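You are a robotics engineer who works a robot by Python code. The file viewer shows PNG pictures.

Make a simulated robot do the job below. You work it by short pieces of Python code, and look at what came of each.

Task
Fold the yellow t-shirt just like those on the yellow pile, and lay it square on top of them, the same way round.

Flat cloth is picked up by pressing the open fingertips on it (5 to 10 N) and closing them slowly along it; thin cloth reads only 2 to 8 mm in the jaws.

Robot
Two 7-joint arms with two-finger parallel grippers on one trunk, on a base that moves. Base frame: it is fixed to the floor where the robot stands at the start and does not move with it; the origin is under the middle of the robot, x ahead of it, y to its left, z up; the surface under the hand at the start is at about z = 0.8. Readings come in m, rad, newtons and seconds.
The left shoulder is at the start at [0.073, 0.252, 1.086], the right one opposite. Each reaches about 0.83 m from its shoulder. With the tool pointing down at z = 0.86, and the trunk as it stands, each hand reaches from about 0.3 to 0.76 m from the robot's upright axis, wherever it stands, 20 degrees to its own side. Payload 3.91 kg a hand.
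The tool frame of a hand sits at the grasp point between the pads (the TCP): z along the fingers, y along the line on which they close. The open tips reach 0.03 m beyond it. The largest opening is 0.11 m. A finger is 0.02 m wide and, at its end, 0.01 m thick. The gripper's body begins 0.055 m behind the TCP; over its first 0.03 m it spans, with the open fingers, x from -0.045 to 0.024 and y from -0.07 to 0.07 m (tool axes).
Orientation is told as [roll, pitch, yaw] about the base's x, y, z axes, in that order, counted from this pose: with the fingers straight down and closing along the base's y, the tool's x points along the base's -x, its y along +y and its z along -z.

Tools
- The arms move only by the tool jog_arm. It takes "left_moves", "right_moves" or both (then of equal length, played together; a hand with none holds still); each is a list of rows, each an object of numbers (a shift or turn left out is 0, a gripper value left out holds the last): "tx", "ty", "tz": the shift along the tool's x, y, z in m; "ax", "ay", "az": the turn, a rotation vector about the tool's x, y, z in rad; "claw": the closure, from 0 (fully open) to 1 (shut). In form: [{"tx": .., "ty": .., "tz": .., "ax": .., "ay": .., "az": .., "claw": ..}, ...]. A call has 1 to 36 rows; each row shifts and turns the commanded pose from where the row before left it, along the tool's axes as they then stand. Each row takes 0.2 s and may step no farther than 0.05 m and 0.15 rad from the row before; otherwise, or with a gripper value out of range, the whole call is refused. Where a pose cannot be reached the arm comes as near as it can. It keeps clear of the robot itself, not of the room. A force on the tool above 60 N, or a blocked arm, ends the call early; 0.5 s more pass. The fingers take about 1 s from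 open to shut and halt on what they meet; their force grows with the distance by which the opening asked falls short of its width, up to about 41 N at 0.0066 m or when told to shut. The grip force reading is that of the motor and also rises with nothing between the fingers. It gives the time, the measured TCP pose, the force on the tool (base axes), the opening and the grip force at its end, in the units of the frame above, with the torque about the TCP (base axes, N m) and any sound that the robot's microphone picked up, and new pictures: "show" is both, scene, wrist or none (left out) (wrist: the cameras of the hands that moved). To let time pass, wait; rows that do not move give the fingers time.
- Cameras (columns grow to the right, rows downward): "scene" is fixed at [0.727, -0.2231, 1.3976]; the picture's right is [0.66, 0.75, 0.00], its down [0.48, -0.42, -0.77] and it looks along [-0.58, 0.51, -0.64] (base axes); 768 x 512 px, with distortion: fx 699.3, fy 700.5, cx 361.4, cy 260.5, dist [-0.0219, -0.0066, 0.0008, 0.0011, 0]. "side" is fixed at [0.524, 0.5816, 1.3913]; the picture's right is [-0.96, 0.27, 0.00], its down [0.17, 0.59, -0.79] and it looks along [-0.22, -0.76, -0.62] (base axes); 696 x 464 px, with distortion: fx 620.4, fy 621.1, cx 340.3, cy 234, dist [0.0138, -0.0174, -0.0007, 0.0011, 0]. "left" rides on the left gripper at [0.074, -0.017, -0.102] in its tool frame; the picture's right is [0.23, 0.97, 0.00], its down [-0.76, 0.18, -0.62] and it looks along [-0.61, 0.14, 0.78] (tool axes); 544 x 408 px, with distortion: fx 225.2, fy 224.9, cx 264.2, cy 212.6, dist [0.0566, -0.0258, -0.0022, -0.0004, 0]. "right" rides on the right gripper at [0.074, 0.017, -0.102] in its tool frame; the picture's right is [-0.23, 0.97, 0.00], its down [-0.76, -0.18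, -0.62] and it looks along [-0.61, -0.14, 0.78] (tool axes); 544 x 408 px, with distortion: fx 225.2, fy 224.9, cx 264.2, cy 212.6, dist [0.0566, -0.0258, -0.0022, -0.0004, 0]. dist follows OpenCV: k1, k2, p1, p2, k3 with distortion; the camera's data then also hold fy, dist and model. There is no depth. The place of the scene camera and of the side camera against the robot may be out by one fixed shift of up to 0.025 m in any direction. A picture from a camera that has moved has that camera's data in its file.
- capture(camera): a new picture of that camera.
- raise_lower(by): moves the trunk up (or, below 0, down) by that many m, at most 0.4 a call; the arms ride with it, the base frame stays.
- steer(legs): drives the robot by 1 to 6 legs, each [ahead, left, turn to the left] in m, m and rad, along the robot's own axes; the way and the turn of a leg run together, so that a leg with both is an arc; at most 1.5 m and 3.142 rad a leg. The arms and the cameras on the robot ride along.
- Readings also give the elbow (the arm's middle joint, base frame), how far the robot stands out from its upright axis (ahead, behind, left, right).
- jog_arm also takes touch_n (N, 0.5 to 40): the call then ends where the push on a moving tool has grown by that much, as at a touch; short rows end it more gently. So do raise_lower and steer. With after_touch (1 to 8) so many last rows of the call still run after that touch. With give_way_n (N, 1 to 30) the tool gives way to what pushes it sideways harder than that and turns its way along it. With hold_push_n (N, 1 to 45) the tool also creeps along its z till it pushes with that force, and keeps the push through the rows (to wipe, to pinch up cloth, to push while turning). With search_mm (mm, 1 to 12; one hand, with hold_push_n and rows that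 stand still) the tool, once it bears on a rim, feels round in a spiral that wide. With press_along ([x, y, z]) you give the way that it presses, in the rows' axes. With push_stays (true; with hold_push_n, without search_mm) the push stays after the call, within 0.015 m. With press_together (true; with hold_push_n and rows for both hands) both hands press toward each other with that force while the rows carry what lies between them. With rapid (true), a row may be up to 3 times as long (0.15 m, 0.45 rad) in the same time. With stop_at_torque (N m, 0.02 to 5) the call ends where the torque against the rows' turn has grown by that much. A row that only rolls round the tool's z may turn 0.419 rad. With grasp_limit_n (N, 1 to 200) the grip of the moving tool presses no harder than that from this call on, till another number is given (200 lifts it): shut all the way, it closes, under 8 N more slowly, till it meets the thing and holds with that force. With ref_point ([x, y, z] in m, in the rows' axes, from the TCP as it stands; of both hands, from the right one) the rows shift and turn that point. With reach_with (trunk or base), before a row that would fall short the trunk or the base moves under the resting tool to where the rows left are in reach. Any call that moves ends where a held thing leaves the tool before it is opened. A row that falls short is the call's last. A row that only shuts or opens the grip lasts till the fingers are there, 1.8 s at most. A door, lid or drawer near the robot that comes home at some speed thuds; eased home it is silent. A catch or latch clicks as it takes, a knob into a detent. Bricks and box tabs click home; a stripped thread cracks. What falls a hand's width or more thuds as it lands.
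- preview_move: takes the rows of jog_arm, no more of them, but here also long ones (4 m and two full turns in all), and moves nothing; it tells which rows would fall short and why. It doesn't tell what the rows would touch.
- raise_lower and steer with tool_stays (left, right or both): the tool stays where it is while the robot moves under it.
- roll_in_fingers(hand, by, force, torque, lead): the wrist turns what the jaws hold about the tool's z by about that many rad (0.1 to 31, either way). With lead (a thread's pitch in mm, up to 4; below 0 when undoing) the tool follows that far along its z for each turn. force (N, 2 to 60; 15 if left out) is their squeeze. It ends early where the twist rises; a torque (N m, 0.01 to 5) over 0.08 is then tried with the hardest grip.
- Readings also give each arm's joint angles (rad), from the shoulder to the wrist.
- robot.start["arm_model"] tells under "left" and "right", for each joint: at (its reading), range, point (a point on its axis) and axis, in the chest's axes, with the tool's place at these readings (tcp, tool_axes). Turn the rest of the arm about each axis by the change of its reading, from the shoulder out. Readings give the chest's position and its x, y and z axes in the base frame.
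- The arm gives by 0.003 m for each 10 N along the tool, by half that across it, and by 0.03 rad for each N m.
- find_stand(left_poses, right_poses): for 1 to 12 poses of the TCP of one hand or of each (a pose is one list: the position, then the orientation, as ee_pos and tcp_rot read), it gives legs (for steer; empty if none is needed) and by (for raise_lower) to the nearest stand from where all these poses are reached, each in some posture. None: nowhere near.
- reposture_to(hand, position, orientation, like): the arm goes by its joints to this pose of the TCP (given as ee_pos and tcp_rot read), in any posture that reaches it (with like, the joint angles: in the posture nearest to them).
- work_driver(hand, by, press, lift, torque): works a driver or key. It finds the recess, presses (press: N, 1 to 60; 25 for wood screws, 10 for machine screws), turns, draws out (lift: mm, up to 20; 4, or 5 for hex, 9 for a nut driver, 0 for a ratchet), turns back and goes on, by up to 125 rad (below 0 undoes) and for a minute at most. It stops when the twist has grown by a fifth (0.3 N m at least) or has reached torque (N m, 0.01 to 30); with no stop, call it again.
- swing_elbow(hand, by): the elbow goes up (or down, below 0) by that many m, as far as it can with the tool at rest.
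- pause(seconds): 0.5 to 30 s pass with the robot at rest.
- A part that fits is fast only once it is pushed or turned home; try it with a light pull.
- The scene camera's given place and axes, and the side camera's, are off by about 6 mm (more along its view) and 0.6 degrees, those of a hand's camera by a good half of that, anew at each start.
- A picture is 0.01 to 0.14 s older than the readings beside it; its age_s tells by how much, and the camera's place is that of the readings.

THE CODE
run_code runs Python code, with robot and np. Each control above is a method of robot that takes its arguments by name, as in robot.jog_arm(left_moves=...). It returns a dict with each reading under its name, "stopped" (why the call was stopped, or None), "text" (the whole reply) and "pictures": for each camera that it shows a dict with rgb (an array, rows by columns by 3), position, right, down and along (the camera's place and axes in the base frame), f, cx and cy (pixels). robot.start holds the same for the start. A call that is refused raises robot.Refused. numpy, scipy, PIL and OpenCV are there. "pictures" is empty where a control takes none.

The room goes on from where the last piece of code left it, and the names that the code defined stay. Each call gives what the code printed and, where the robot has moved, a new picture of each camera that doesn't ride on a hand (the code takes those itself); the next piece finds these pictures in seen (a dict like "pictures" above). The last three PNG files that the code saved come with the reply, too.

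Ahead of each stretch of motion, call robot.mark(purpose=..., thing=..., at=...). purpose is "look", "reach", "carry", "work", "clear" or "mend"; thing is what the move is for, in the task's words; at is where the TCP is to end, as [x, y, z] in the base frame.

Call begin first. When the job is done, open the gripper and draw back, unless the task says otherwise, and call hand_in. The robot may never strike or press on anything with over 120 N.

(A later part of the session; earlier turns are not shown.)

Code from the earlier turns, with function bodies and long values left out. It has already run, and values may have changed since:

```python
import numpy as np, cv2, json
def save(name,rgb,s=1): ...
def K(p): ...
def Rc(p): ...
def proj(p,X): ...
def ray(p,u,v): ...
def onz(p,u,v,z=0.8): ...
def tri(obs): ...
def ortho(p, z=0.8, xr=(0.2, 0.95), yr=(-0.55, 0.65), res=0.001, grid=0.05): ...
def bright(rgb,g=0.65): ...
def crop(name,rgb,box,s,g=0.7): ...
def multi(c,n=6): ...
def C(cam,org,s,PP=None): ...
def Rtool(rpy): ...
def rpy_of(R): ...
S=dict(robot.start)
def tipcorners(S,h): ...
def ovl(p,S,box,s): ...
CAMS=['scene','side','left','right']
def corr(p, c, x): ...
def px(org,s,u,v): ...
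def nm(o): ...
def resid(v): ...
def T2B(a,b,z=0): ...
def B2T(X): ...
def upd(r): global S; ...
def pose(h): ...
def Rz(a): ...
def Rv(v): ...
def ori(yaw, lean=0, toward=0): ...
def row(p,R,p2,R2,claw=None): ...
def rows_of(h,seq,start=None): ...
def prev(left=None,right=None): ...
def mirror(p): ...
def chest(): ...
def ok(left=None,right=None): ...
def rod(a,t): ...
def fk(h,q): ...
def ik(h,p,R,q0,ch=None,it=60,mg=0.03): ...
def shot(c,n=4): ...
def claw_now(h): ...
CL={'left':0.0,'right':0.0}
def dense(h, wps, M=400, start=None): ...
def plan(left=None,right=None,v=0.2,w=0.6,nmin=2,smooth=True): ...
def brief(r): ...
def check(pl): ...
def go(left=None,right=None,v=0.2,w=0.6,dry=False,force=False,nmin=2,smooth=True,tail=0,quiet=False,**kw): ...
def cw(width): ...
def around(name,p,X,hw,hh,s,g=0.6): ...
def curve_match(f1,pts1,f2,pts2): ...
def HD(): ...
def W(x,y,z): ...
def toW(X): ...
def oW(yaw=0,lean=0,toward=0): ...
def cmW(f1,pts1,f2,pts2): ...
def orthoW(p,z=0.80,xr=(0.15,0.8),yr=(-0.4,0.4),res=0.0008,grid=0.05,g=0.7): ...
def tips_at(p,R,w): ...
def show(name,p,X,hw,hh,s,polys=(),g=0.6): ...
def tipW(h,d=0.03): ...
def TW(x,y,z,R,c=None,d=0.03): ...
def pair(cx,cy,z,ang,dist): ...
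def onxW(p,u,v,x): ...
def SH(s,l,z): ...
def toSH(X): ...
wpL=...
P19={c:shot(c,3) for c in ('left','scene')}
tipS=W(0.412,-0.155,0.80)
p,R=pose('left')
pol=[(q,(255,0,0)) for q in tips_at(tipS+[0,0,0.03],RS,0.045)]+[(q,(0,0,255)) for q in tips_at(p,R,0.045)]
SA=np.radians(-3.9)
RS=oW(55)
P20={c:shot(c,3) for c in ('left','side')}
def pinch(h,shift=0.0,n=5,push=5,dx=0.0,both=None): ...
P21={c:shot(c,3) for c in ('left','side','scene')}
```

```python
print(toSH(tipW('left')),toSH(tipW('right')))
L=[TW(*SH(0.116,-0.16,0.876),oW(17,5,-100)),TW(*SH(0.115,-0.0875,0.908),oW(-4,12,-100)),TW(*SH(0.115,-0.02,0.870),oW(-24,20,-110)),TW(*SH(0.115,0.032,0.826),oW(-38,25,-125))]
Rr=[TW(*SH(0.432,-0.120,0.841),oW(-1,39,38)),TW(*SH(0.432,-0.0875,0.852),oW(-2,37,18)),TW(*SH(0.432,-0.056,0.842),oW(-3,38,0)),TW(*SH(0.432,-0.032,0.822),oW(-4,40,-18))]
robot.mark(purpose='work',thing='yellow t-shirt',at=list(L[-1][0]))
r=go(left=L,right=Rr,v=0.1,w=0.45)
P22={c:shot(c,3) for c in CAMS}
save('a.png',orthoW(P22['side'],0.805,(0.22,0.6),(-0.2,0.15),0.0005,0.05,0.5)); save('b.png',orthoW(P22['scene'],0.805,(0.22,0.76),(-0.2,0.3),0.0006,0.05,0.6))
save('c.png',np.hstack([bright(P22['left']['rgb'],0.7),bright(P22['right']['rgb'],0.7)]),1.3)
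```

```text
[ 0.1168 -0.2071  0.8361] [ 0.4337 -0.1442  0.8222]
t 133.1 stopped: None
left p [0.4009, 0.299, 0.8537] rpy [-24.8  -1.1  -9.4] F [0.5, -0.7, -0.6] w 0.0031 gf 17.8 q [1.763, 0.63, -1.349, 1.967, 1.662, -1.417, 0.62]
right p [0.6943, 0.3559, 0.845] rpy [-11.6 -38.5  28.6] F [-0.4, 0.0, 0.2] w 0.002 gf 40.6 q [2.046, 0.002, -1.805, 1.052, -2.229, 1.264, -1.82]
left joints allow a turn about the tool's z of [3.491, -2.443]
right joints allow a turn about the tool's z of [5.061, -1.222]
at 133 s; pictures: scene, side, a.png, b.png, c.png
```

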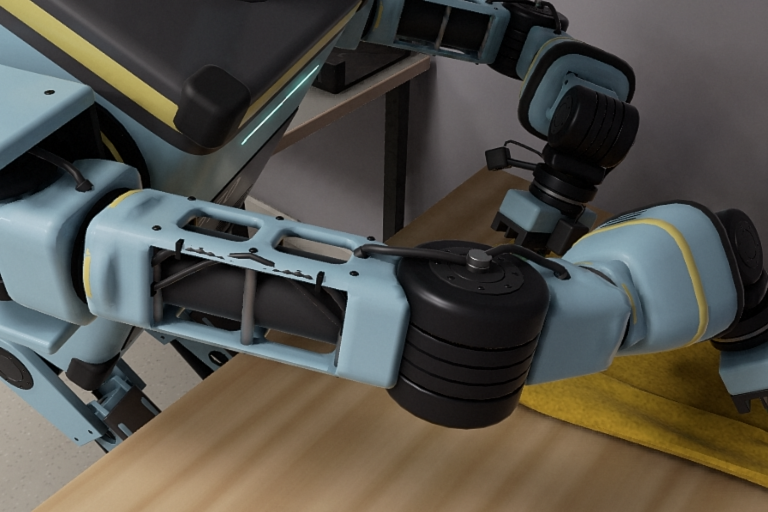

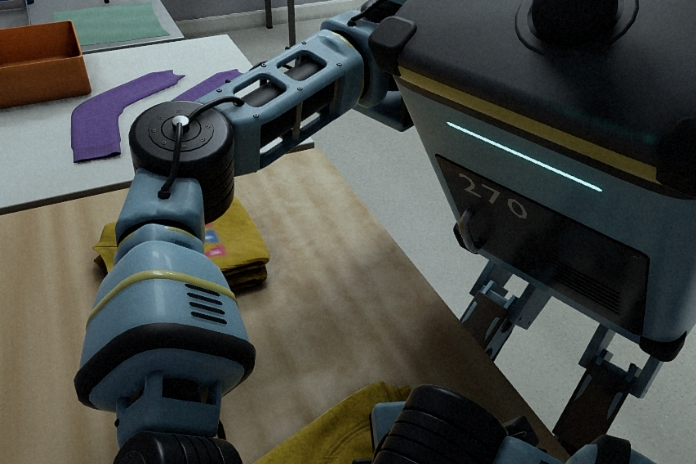

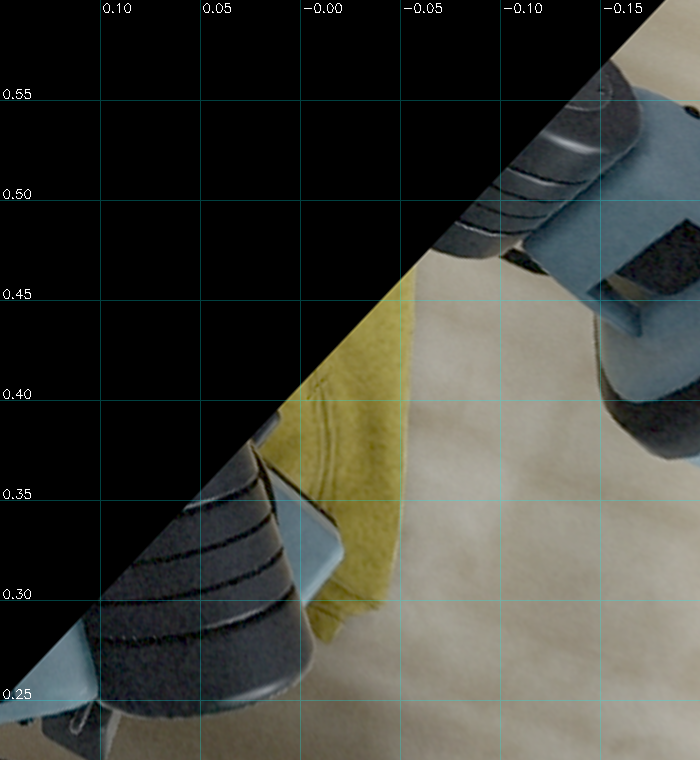

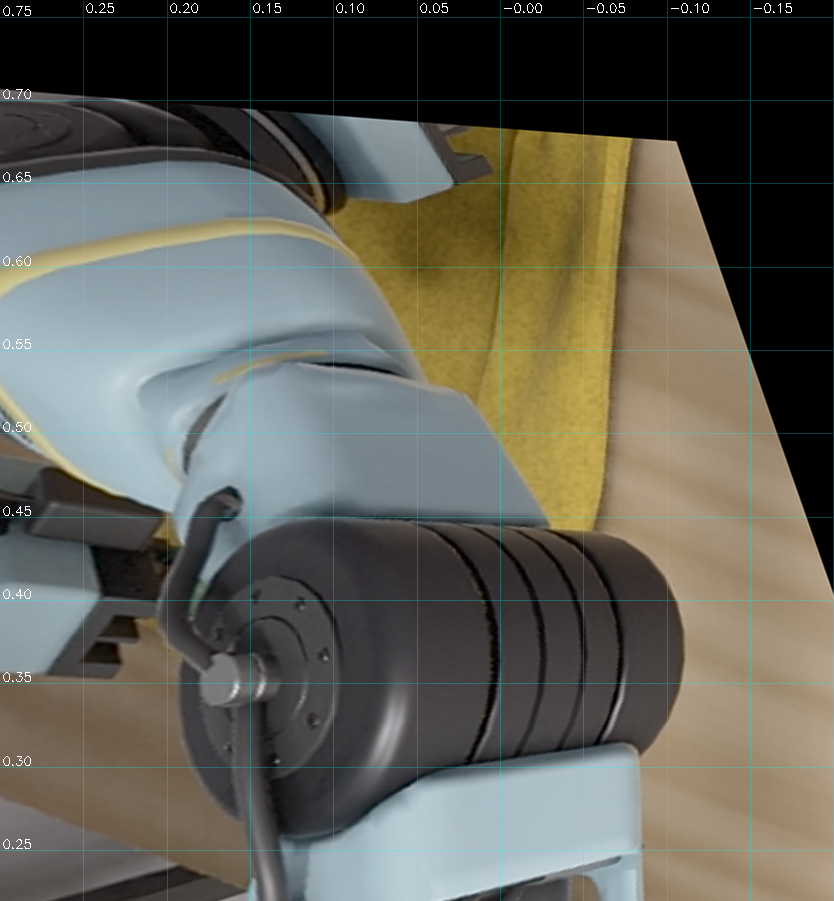

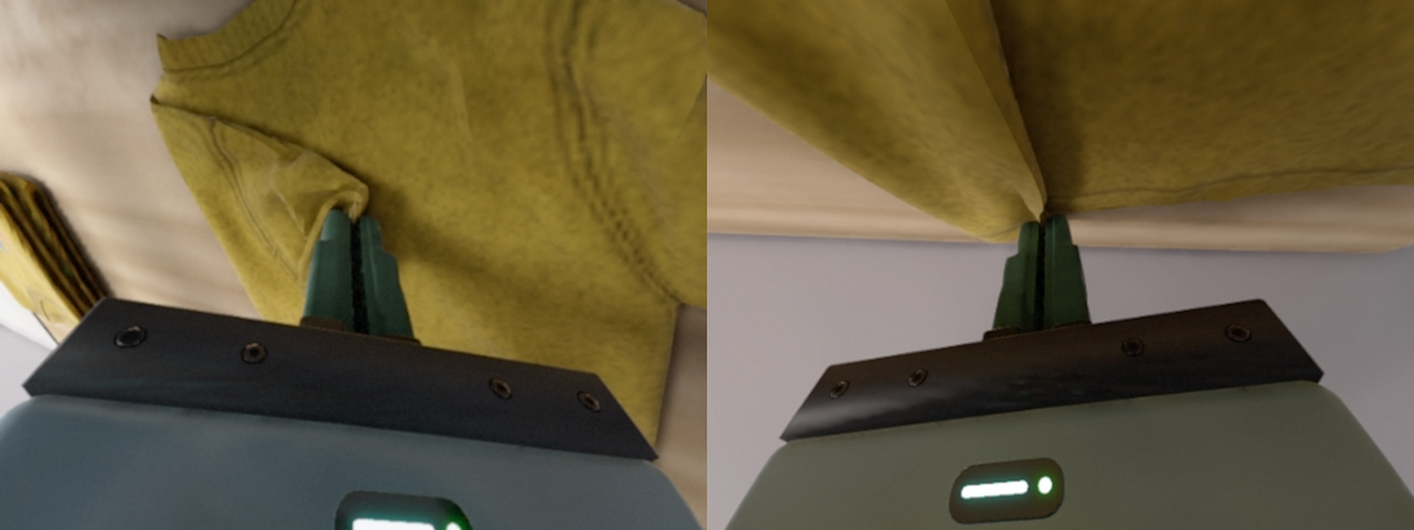

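```python
Rl=oW(-38,25,-125); Rr_=oW(-4,40,-18)
robot.mark(purpose='clear',thing='yellow t-shirt',at=list(W(0.40,0.09,0.92)))
a=TW(*SH(0.115,0.034,0.814),Rl); b=TW(*SH(0.432,-0.025,0.814),Rr_)
r=go(left=[a,(a[0],Rl,cw(0.024))],right=[b,(b[0],Rr_,cw(0.024))],v=0.05,tail=1,quiet=True)
L=[(a[0]-0.03*Rl[:,2]+W(0,0.006,0.005)-W(0,0,0),Rl,cw(0.028)),(W(0.43,0.17,0.96),oW(-25,15,-60),cw(0.04)),(W(0.56,0.19,0.99),oW(-8,15,-10),cw(0.045))]
Rr=[(b[0]-0.02*Rr_[:,2]+W(0,0.006,0.018)-W(0,0,0),Rr_,cw(0.028)),(W(0.60,-0.08,0.97),oW(5,25,0),cw(0.04)),(W(0.44,-0.06,1.04),oW(20,8,30),cw(0.045))]
robot.mark(purpose='reach',thing='left hem corner and sleeve of the yellow t-shirt',at=list(L[-1][0]))
r=go(left=L,right=Rr,v=0.2)
P23={c:shot(c,3) for c in CAMS}
save('a.png',orthoW(P23['left'],0.803,(0.45,0.8),(-0.15,0.3),0.0005,0.05)); save('b.png',orthoW(P23['right'],0.805,(0.25,0.78),(-0.15,0.33),0.0005,0.05))
save('c.png',orthoW(P23['scene'],0.805,(0.22,0.76),(-0.15,0.33),0.0006,0.05,0.6))
```

```text
t 137.6 stopped: None
left p [0.4794, 0.4736, 0.9892] rpy [ -0.9 -14.8  20.6] F [0.0, -0.7, -0.1] w 0.0445 gf 0.1 q [2.114, 0.703, -1.319, 1.763, 1.429, -1.649, 0.895]
right p [0.4934, 0.1961, 1.039] rpy [ 1.6 -7.7 48.4] F [-0.6, -0.2, 0.0] w 0.0439 gf 0.1 q [2.374, 0.464, -1.435, 1.927, -1.367, 1.642, -1.998]
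left joints allow a turn about the tool's z of [3.84, -2.094]
right joints allow a turn about the tool's z of [5.236, -1.047]
at 138 s; pictures: scene, side, a.png, b.png, c.png
```

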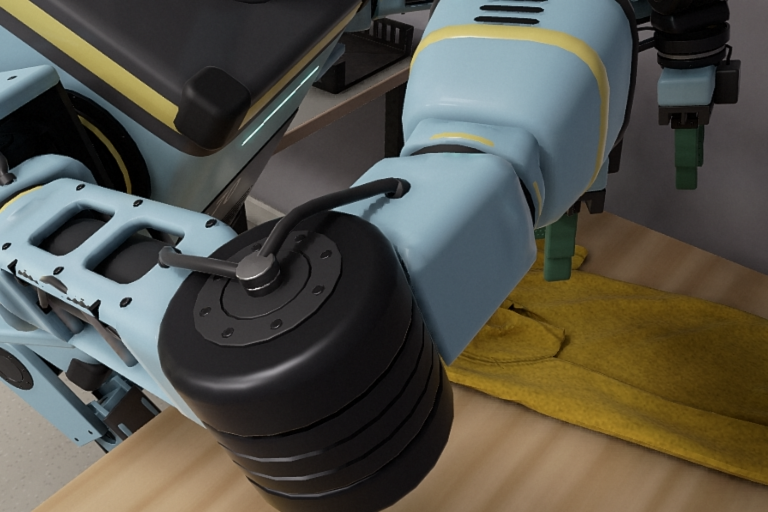

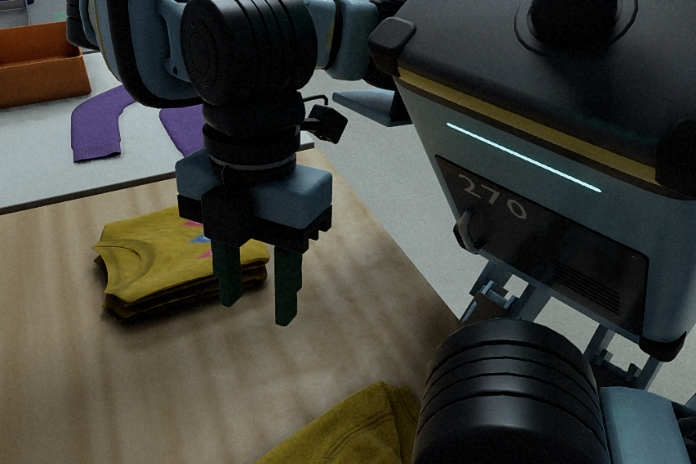

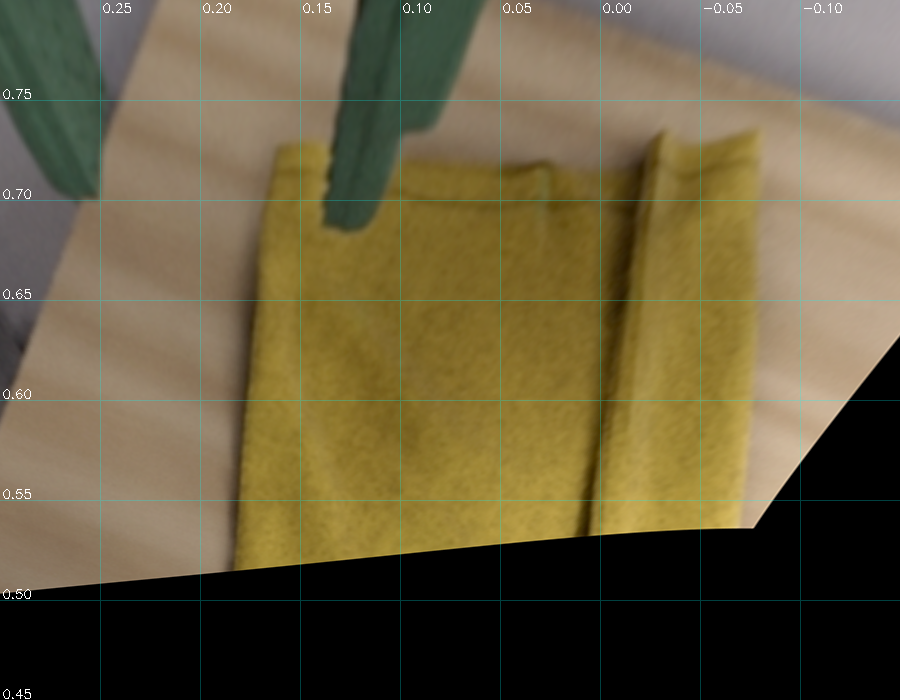

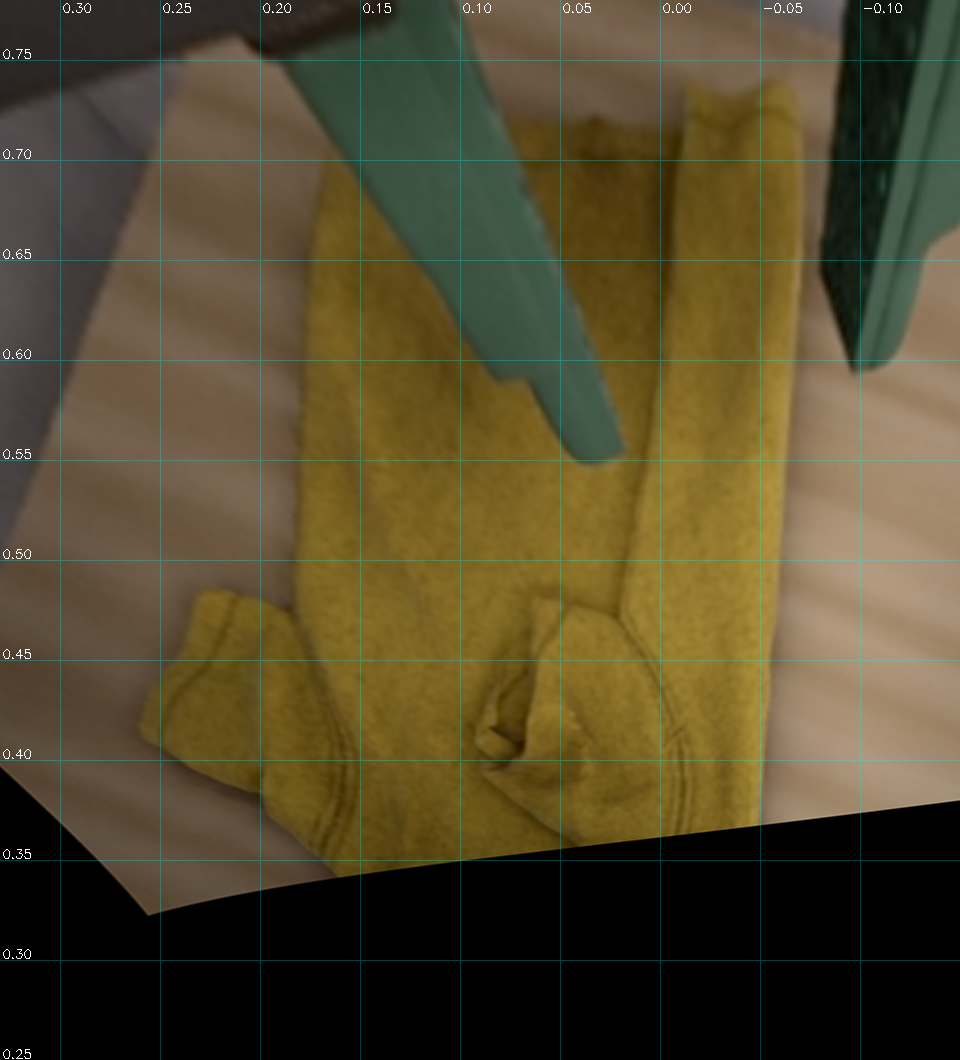

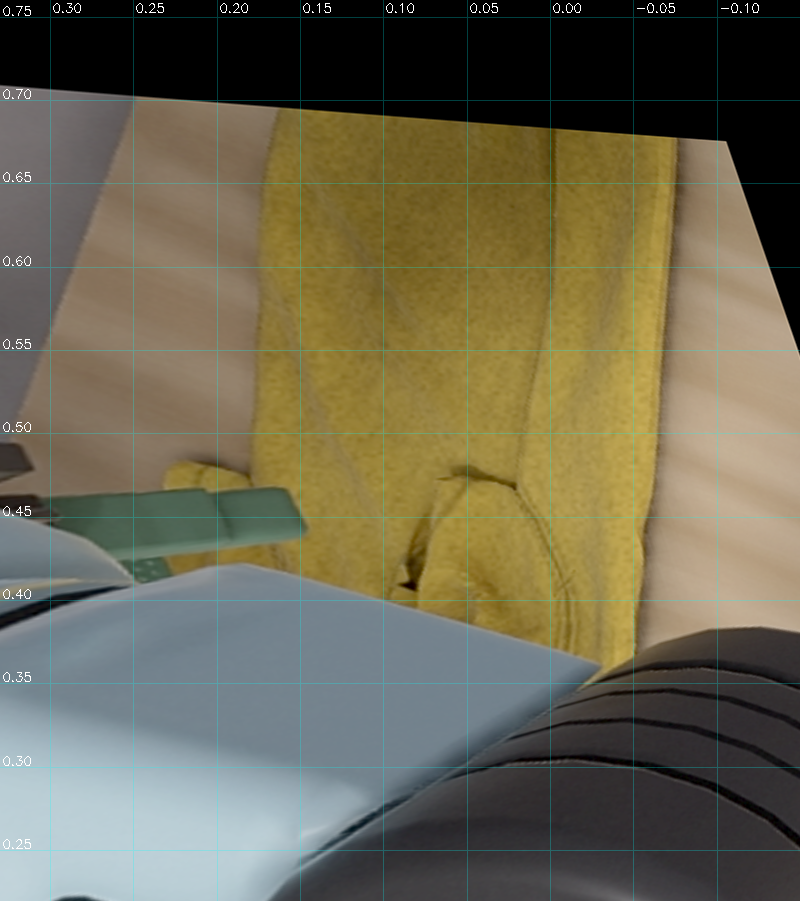

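```python
RH=oW(-6,15,-6); tH=(0.712,0.154); RV=oW(62,22,62); tV=(0.410,0.244)
L=[TW(0.68,0.165,0.89,RH,cw(0.036)),TW(*tH,0.83,RH)]
Rr=[TW(0.41,0.13,0.93,oW(45,18,55),cw(0.036)),TW(*tV,0.835,RV)]
pl=go(left=L,right=Rr,v=0.2,dry=True)
bad,_=check(pl)
if not bad:
    robot.mark(purpose='reach',thing='left hem corner and sleeve of the yellow t-shirt',at=list(L[-1][0]))
    r=go(left=L,right=Rr,v=0.2)
    P24={c:shot(c,3) for c in CAMS}
    pol=[(q,(255,0,0)) for q in tips_at(TW(*tH,0.802,RH)[0],RH,0.036)+tips_at(TW(*tV,0.803,RV)[0],RV,0.036)]
    fl=show('a.png',P24['left'],W(*tH,0.8),130,110,4.5,pol); fr=show('b.png',P24['right'],W(*tV,0.8),130,110,4.5,pol)
```

```text
rows 11 every row is in reach
t 140.3 stopped: None
left p [0.6226, 0.5114, 0.8592] rpy [  0.3 -15.4  22.4] F [-0.1, -0.3, 0.1] w 0.0364 gf 0.1 q [1.96, 0.307, -1.421, 0.981, 1.25, -1.356, 0.571]
right p [0.3223, 0.4395, 0.8624] rpy [  0.  -22.2  90.1] F [-0.9, -0.2, -0.1] w 0.0361 gf 0.0 q [2.065, -0.267, -1.682, 1.436, -1.841, 1.157, -2.447]
left joints allow a turn about the tool's z of [3.491, -2.443]
right joints allow a turn about the tool's z of [2.269, -0.524]
at 140 s; pictures: scene, side, a.png, b.png
```

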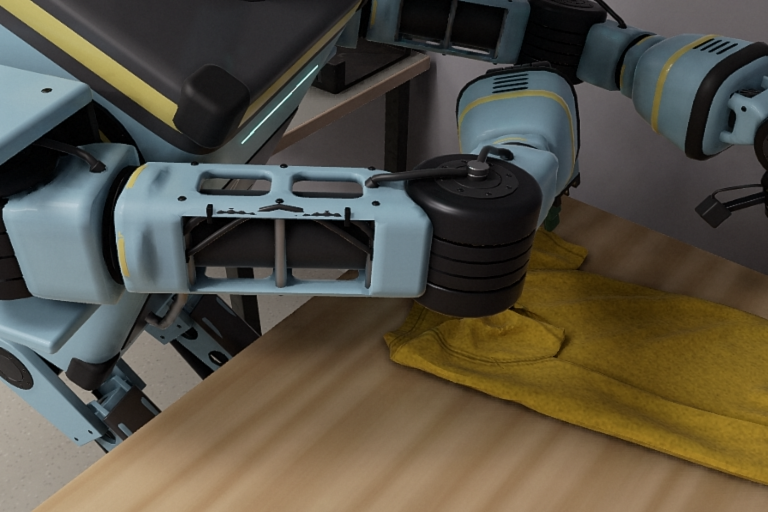

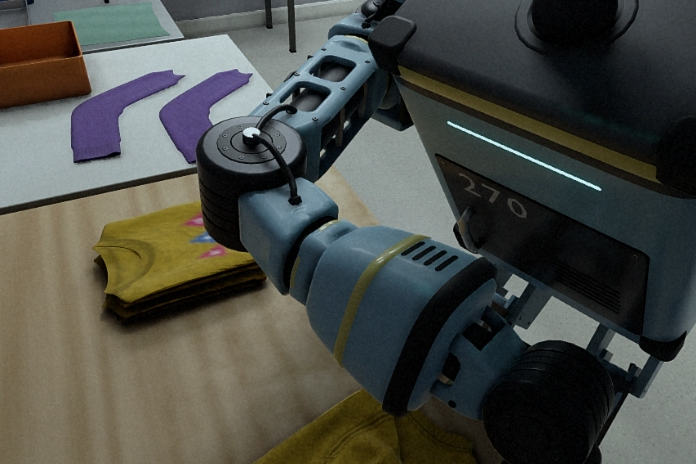

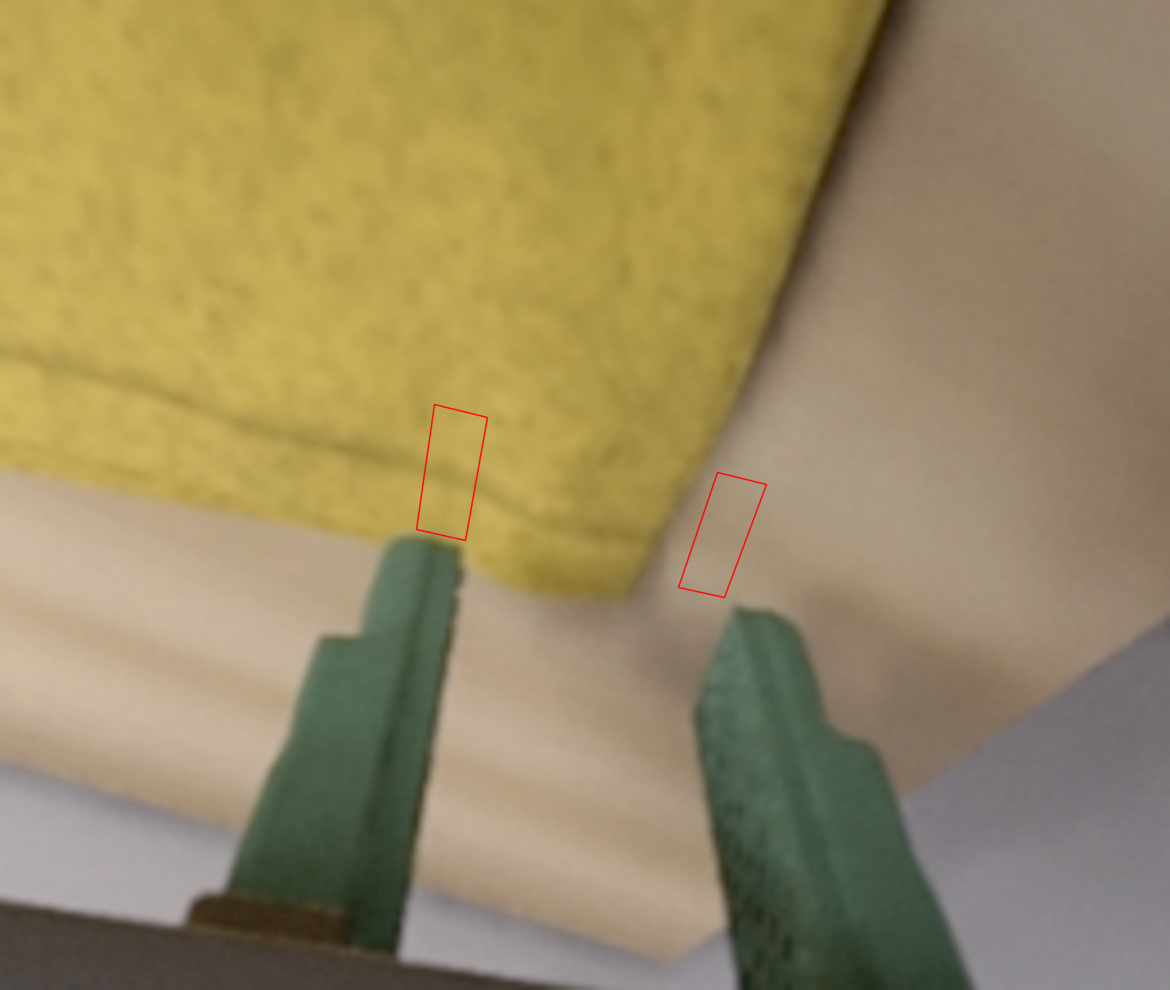

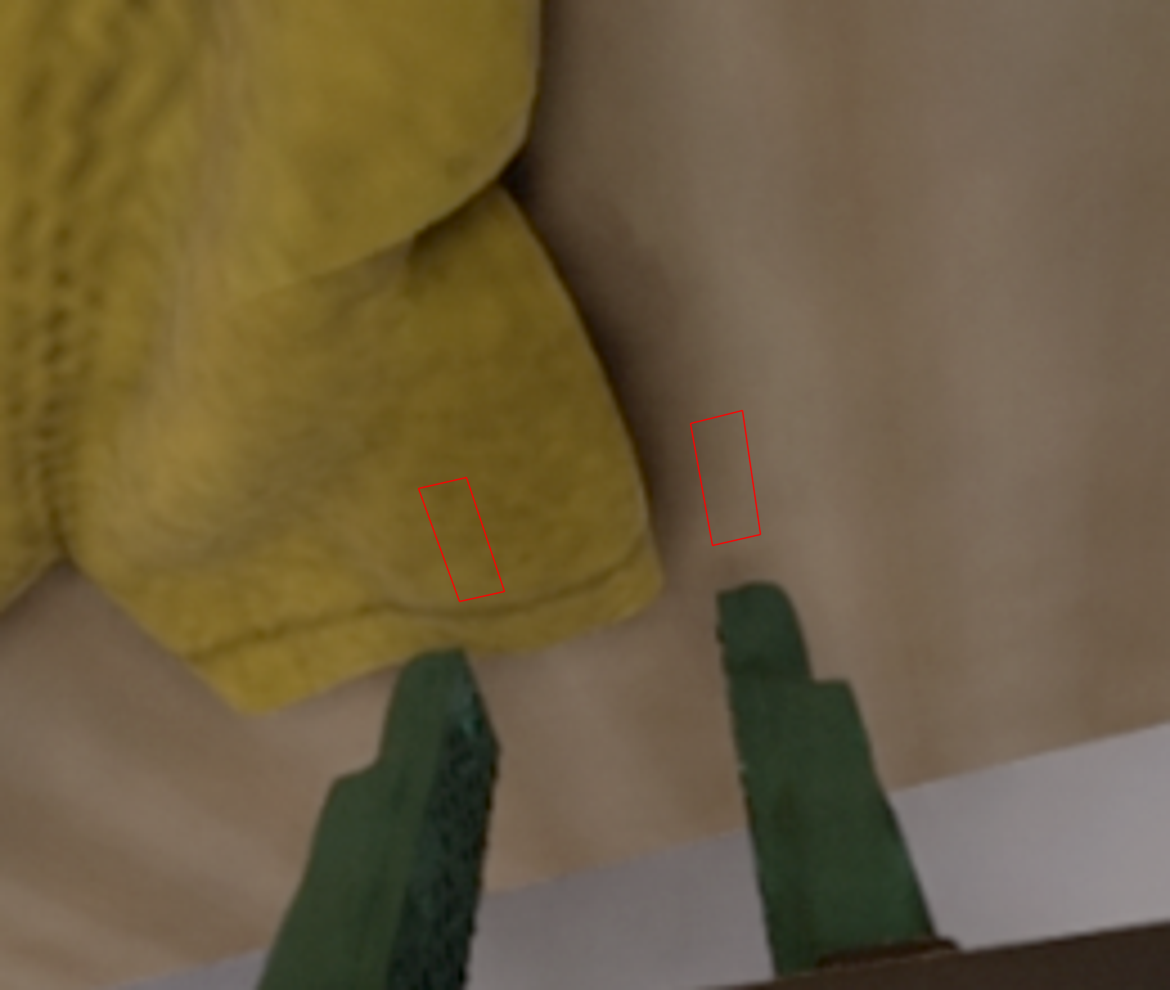

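```python
tH=(0.709,0.155); tV=(0.412,0.247)
r=go(left=[TW(*tH,0.809,RH)],right=[TW(*tV,0.811,RV)],v=0.06,quiet=True)
r=upd(robot.jog_arm(left_moves=[{}]*5,right_moves=[{}]*5,hold_push_n=5)); brief(r)
print(tipW('left'),tipW('right'))
```

```text
t 142.8 stopped: None
left p [0.6218, 0.5113, 0.8312] rpy [  0.  -15.   22.4] F [-0.8, -0.4, 3.2] w 0.0364 gf 0.2 q [1.915, 0.295, -1.419, 0.949, 1.23, -1.318, 0.557]
right p [0.3224, 0.443, 0.8382] rpy [ -0.4 -22.   90.6] F [-0.4, -1.3, 3.7] w 0.0361 gf 0.0 q [2.026, -0.284, -1.723, 1.396, -1.868, 1.126, -2.464]
left joints allow a turn about the tool's z of [3.491, -2.443]
right joints allow a turn about the tool's z of [4.014, -0.175]
[0.711  0.1546 0.8022] [0.4128 0.2477 0.8104]
at 143 s; pictures: scene, side
```

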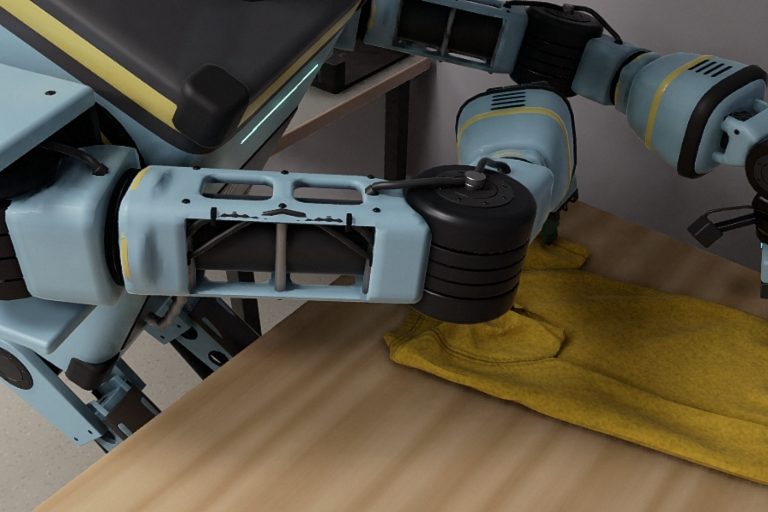

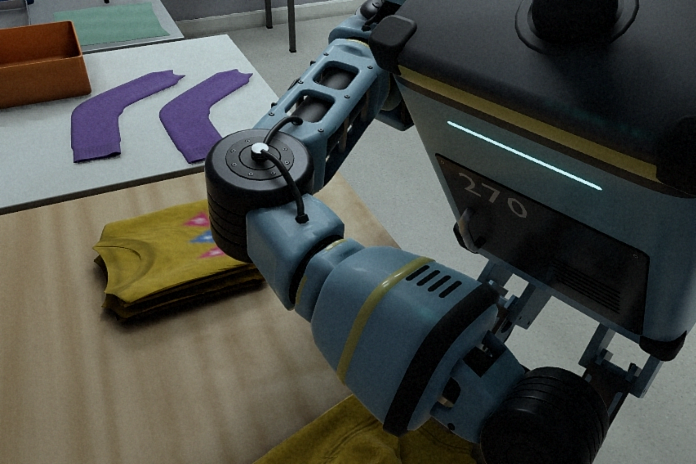

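```python
P24={c:shot(c,3) for c in CAMS}
fl=show('a.png',P24['left'],W(*tH,0.8),110,90,4.5); fr=show('b.png',P24['right'],W(*tV,0.8),110,90,4.5,g=0.5)
p,R=pose('right'); fe=show('c.png',P24['scene'],W(*tV,0.8),60,45,8,[(q,(0,0,255)) for q in tips_at(p,R,0.036)],g=0.5)
```

```text
at 143 s; pictures: a.png, b.png, c.png
```

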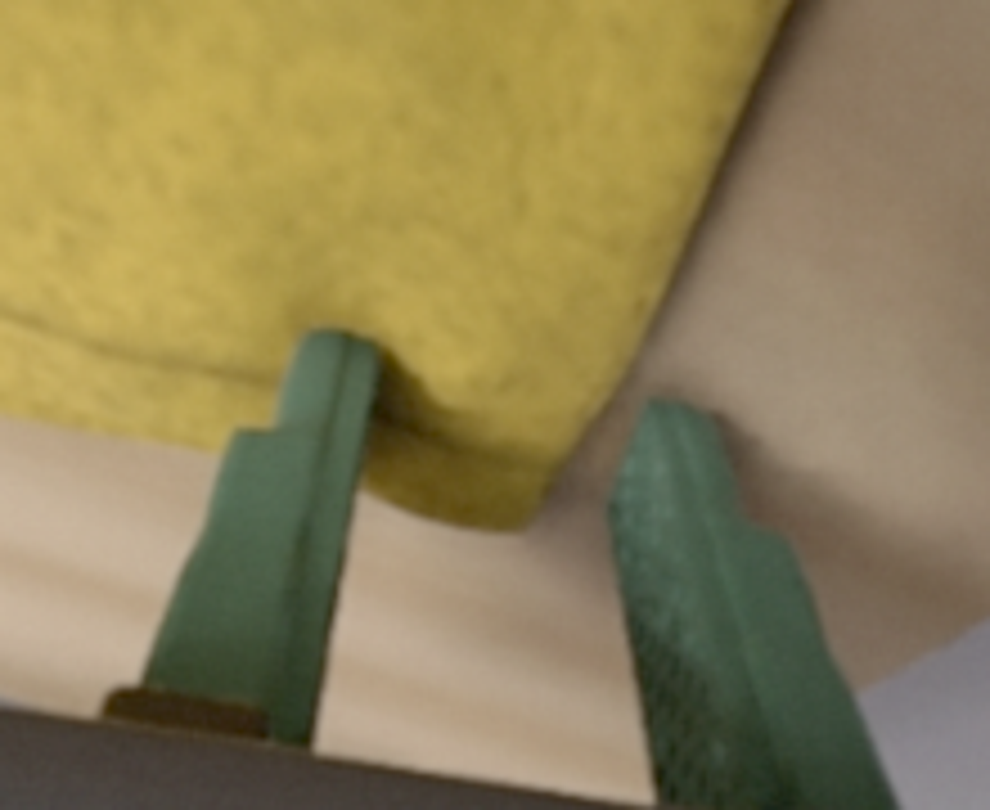

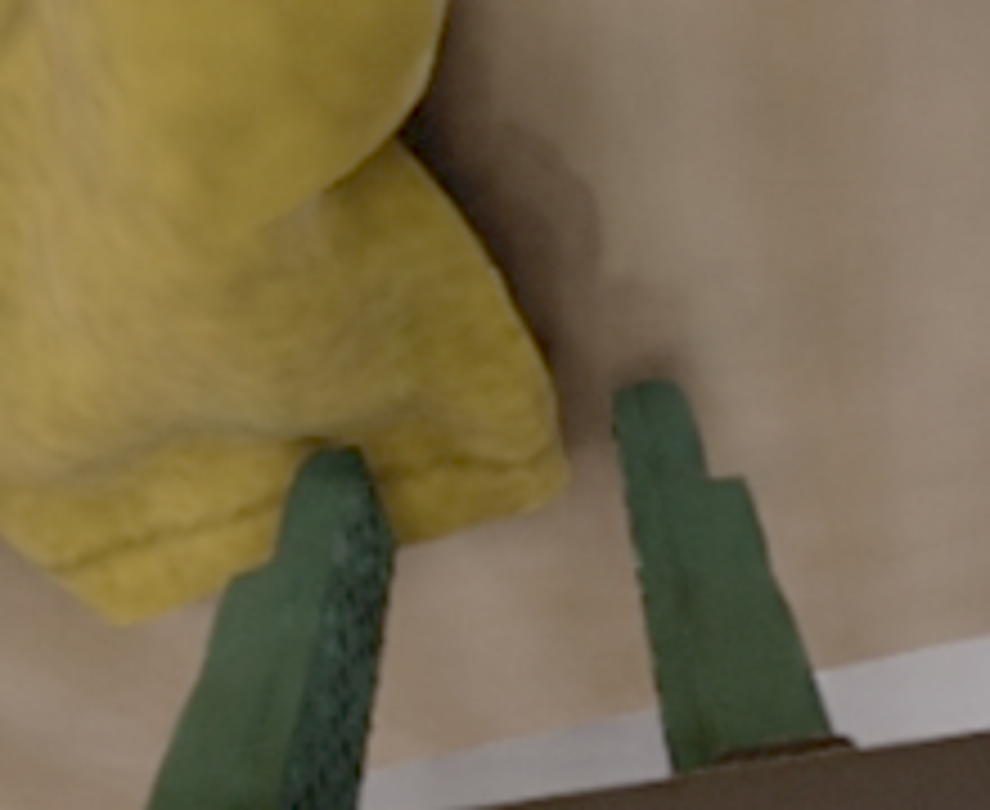

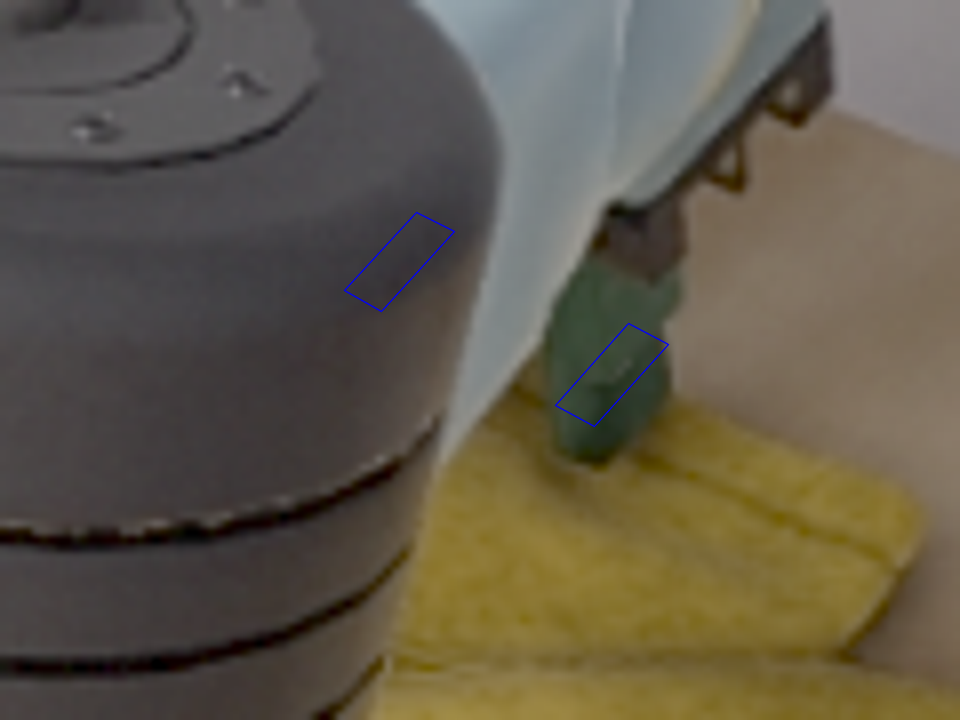

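```python
def pinch2(sl,sr,n=5,push=5):
    kw={}
    for h,sh in(('left',sl),('right',sr)):
        c0=1-S[h+'_gripper_width']/0.11
        kw[h+'_moves']=[dict(ty=sh/n,claw=float(c0+(1-c0)*(i+1)/n)) for i in range(n)]+[{'claw':1.0}]; CL[h]=1.0
    r=upd(robot.jog_arm(**kw,hold_push_n=push)); brief(r); return r
r=pinch2(-0.008,-0.008)
print(toSH(tipW('left')),toSH(tipW('right')))
robot.mark(purpose='work',thing='yellow t-shirt',at=list(W(0.41,0.24,0.87)))
sl,ll,_=toSH(tipW('left'))
r=go(left=[TW(*SH(sl,ll-0.004,0.818),oW(-5,18,-12))],right=[TW(*SH(0.112,0.218,0.845),oW(50,22,62))],v=0.08)
P25={c:shot(c,3) for c in CAMS}
save('c.png',np.hstack([bright(P25['left']['rgb'],0.7),bright(P25['right']['rgb'],0.55)]),1.3)
save('b.png',orthoW(P25['scene'],0.805,(0.22,0.76),(-0.15,0.33),0.0006,0.05,0.6))
```

```text
t 144.3 stopped: None
left p [0.6249, 0.5048, 0.831] rpy [ -0.1 -14.9  22.3] F [-1.0, 0.3, 5.2] w 0.0035 gf 11.4 q [1.913, 0.279, -1.417, 0.941, 1.227, -1.319, 0.562]
right p [0.3298, 0.4431, 0.8382] rpy [ -0.2 -21.9  90.5] F [-1.3, -0.8, 4.9] w 0.0027 gf 41.4 q [2.026, -0.272, -1.719, 1.389, -1.859, 1.122, -2.484]
left joints allow a turn about the tool's z of [3.491, -2.443]
right joints allow a turn about the tool's z of [4.189, -0.524]
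[0.4192 0.1362 0.802 ] [0.1221 0.2131 0.8104]
t 145.7 stopped: None
left p [0.6257, 0.501, 0.844] rpy [ -2.3 -17.6  23.8] F [-0.7, -0.5, 0.1] w 0.0034 gf 10.9 q [1.915, 0.321, -1.396, 1.03, 1.211, -1.3, 0.625]
right p [0.3196, 0.4439, 0.871] rpy [  5.  -21.5  77.5] F [0.3, 0.0, -0.2] w 0.0027 gf 41.1 q [2.061, -0.279, -1.653, 1.415, -1.838, 1.183, -2.26]
left joints allow a turn about the tool's z of [3.665, -2.443]
right joints allow a turn about the tool's z of [1.571, -0.175]
at 146 s; pictures: scene, side, c.png, b.png
```

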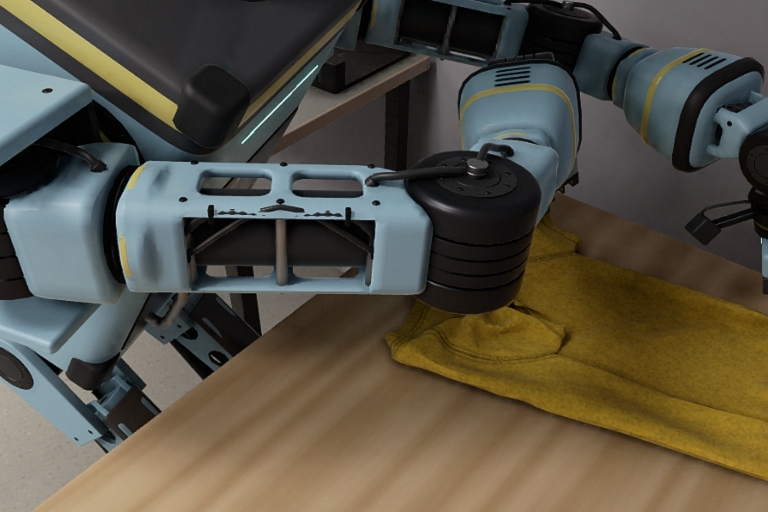

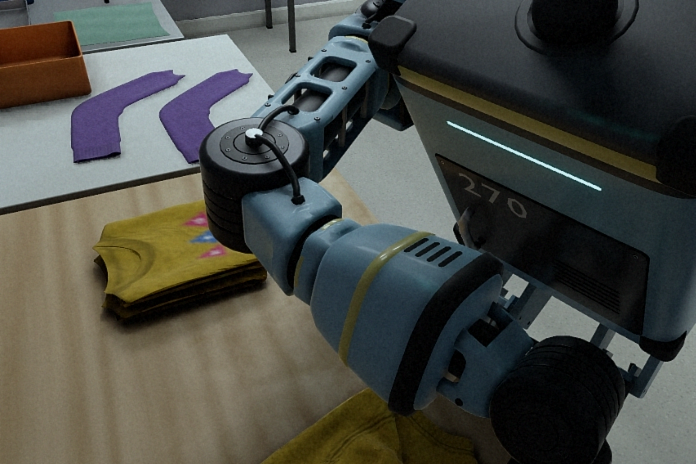

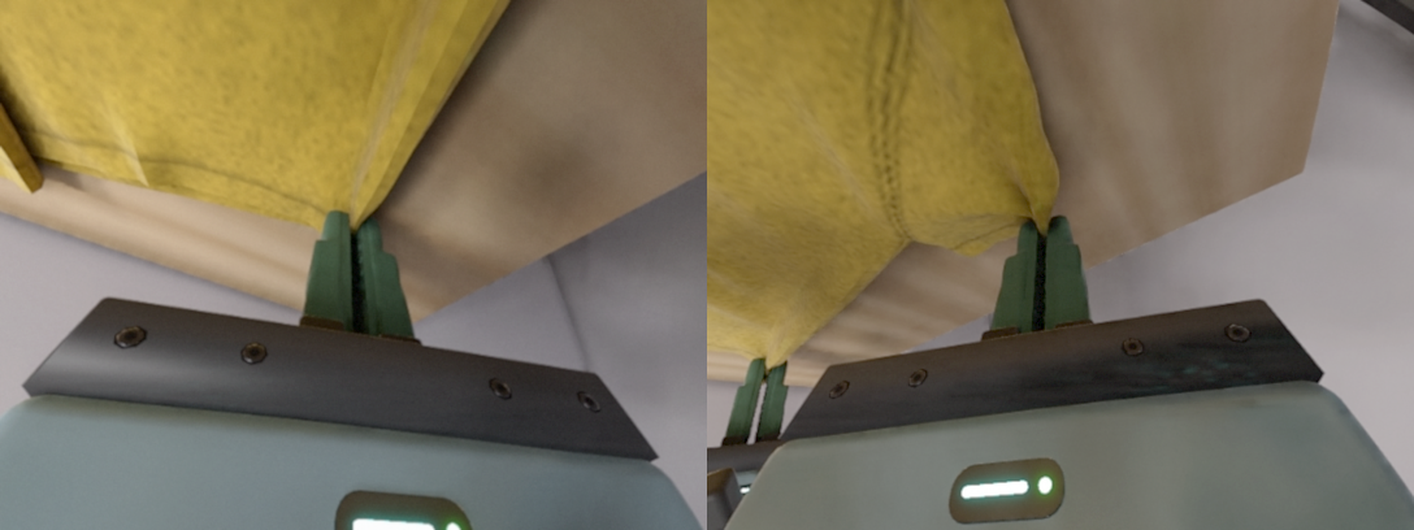

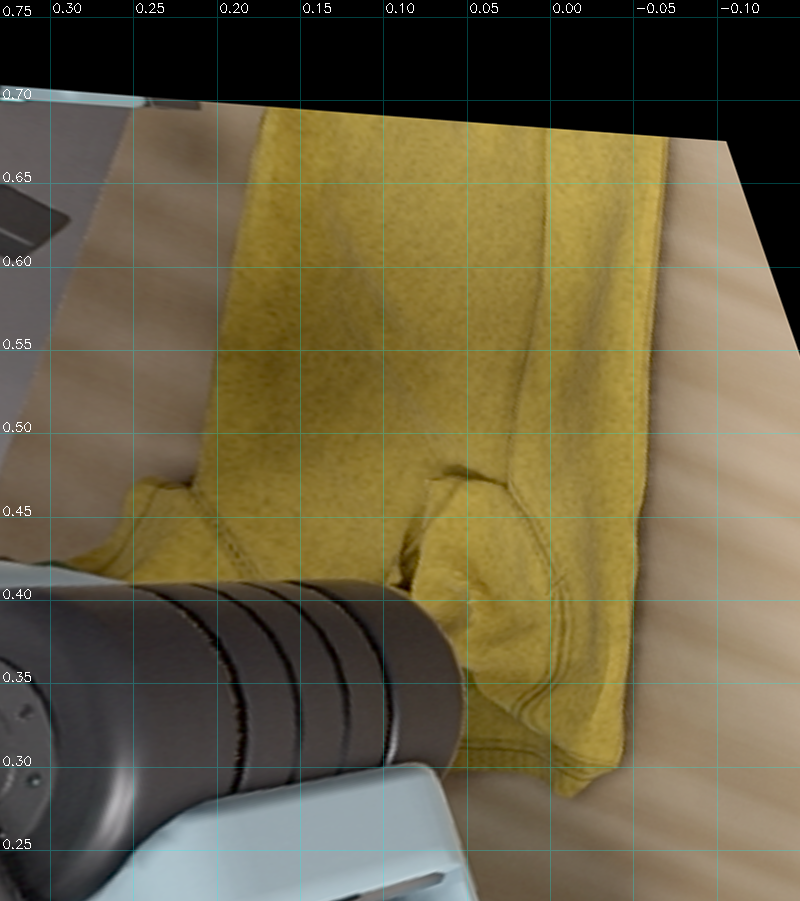

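```python
SA=np.radians(-3.3); SO=np.array([0.283,0.040]); SU=np.array([np.cos(SA),np.sin(SA)]); SN=np.array([-np.sin(SA),np.cos(SA)])
print(toSH(tipW('left')),toSH(tipW('right')))
sl=toSH(tipW('left'))[0]; sr=toSH(tipW('right'))[0]
L=[TW(*SH(sl,0.110,0.832),oW(-4,22,-5)),TW(*SH(sl,0.087,0.840),oW(-3,26,5)),TW(*SH(sl,0.066,0.833),oW(-3,30,12)),TW(*SH(sl,0.047,0.820),oW(-3,34,20))]
Rr=[TW(*SH(sr,0.158,0.888),oW(27,20,65)),TW(*SH(sr,0.087,0.920),oW(-3,20,70)),TW(*SH(sr,0.02,0.886),oW(-32,20,65)),TW(*SH(sr,-0.036,0.845),oW(-52,22,55))]
robot.mark(purpose='work',thing='yellow t-shirt',at=list(Rr[-1][0]))
r=go(left=L,right=Rr,v=0.1,w=0.55)
P26={c:shot(c,3) for c in CAMS}
save('a.png',orthoW(P26['left'],0.806,(0.55,0.78),(-0.12,0.2),0.0004,0.02)); save('b.png',orthoW(P26['right'],0.808,(0.25,0.6),(-0.12,0.2),0.0004,0.02,0.55))
save('c.png',np.hstack([bright(P26['left']['rgb'],0.7),bright(P26['right']['rgb'],0.55)]),1.3)
```

```text
[0.4211 0.1271 0.8154] [0.1153 0.217  0.8432]
t 150.0 stopped: None
left p [0.6567, 0.4183, 0.8447] rpy [ 14.7 -31.   21.5] F [-1.4, -1.2, 0.4] w 0.0034 gf 10.9 q [1.95, 0.117, -1.58, 1.112, 0.853, -1.37, 1.04]
right p [0.4258, 0.215, 0.8734] rpy [ 21.2   6.1 -22.2] F [1.1, 1.3, -0.6] w 0.0027 gf 40.9 q [1.92, 0.475, -1.52, 2.239, -2.0, 1.379, -0.466]
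left joints allow a turn about the tool's z of [4.189, -2.618]
right joints allow a turn about the tool's z of [3.84, -3.316]
at 150 s; pictures: scene, side, a.png, b.png, c.png
```

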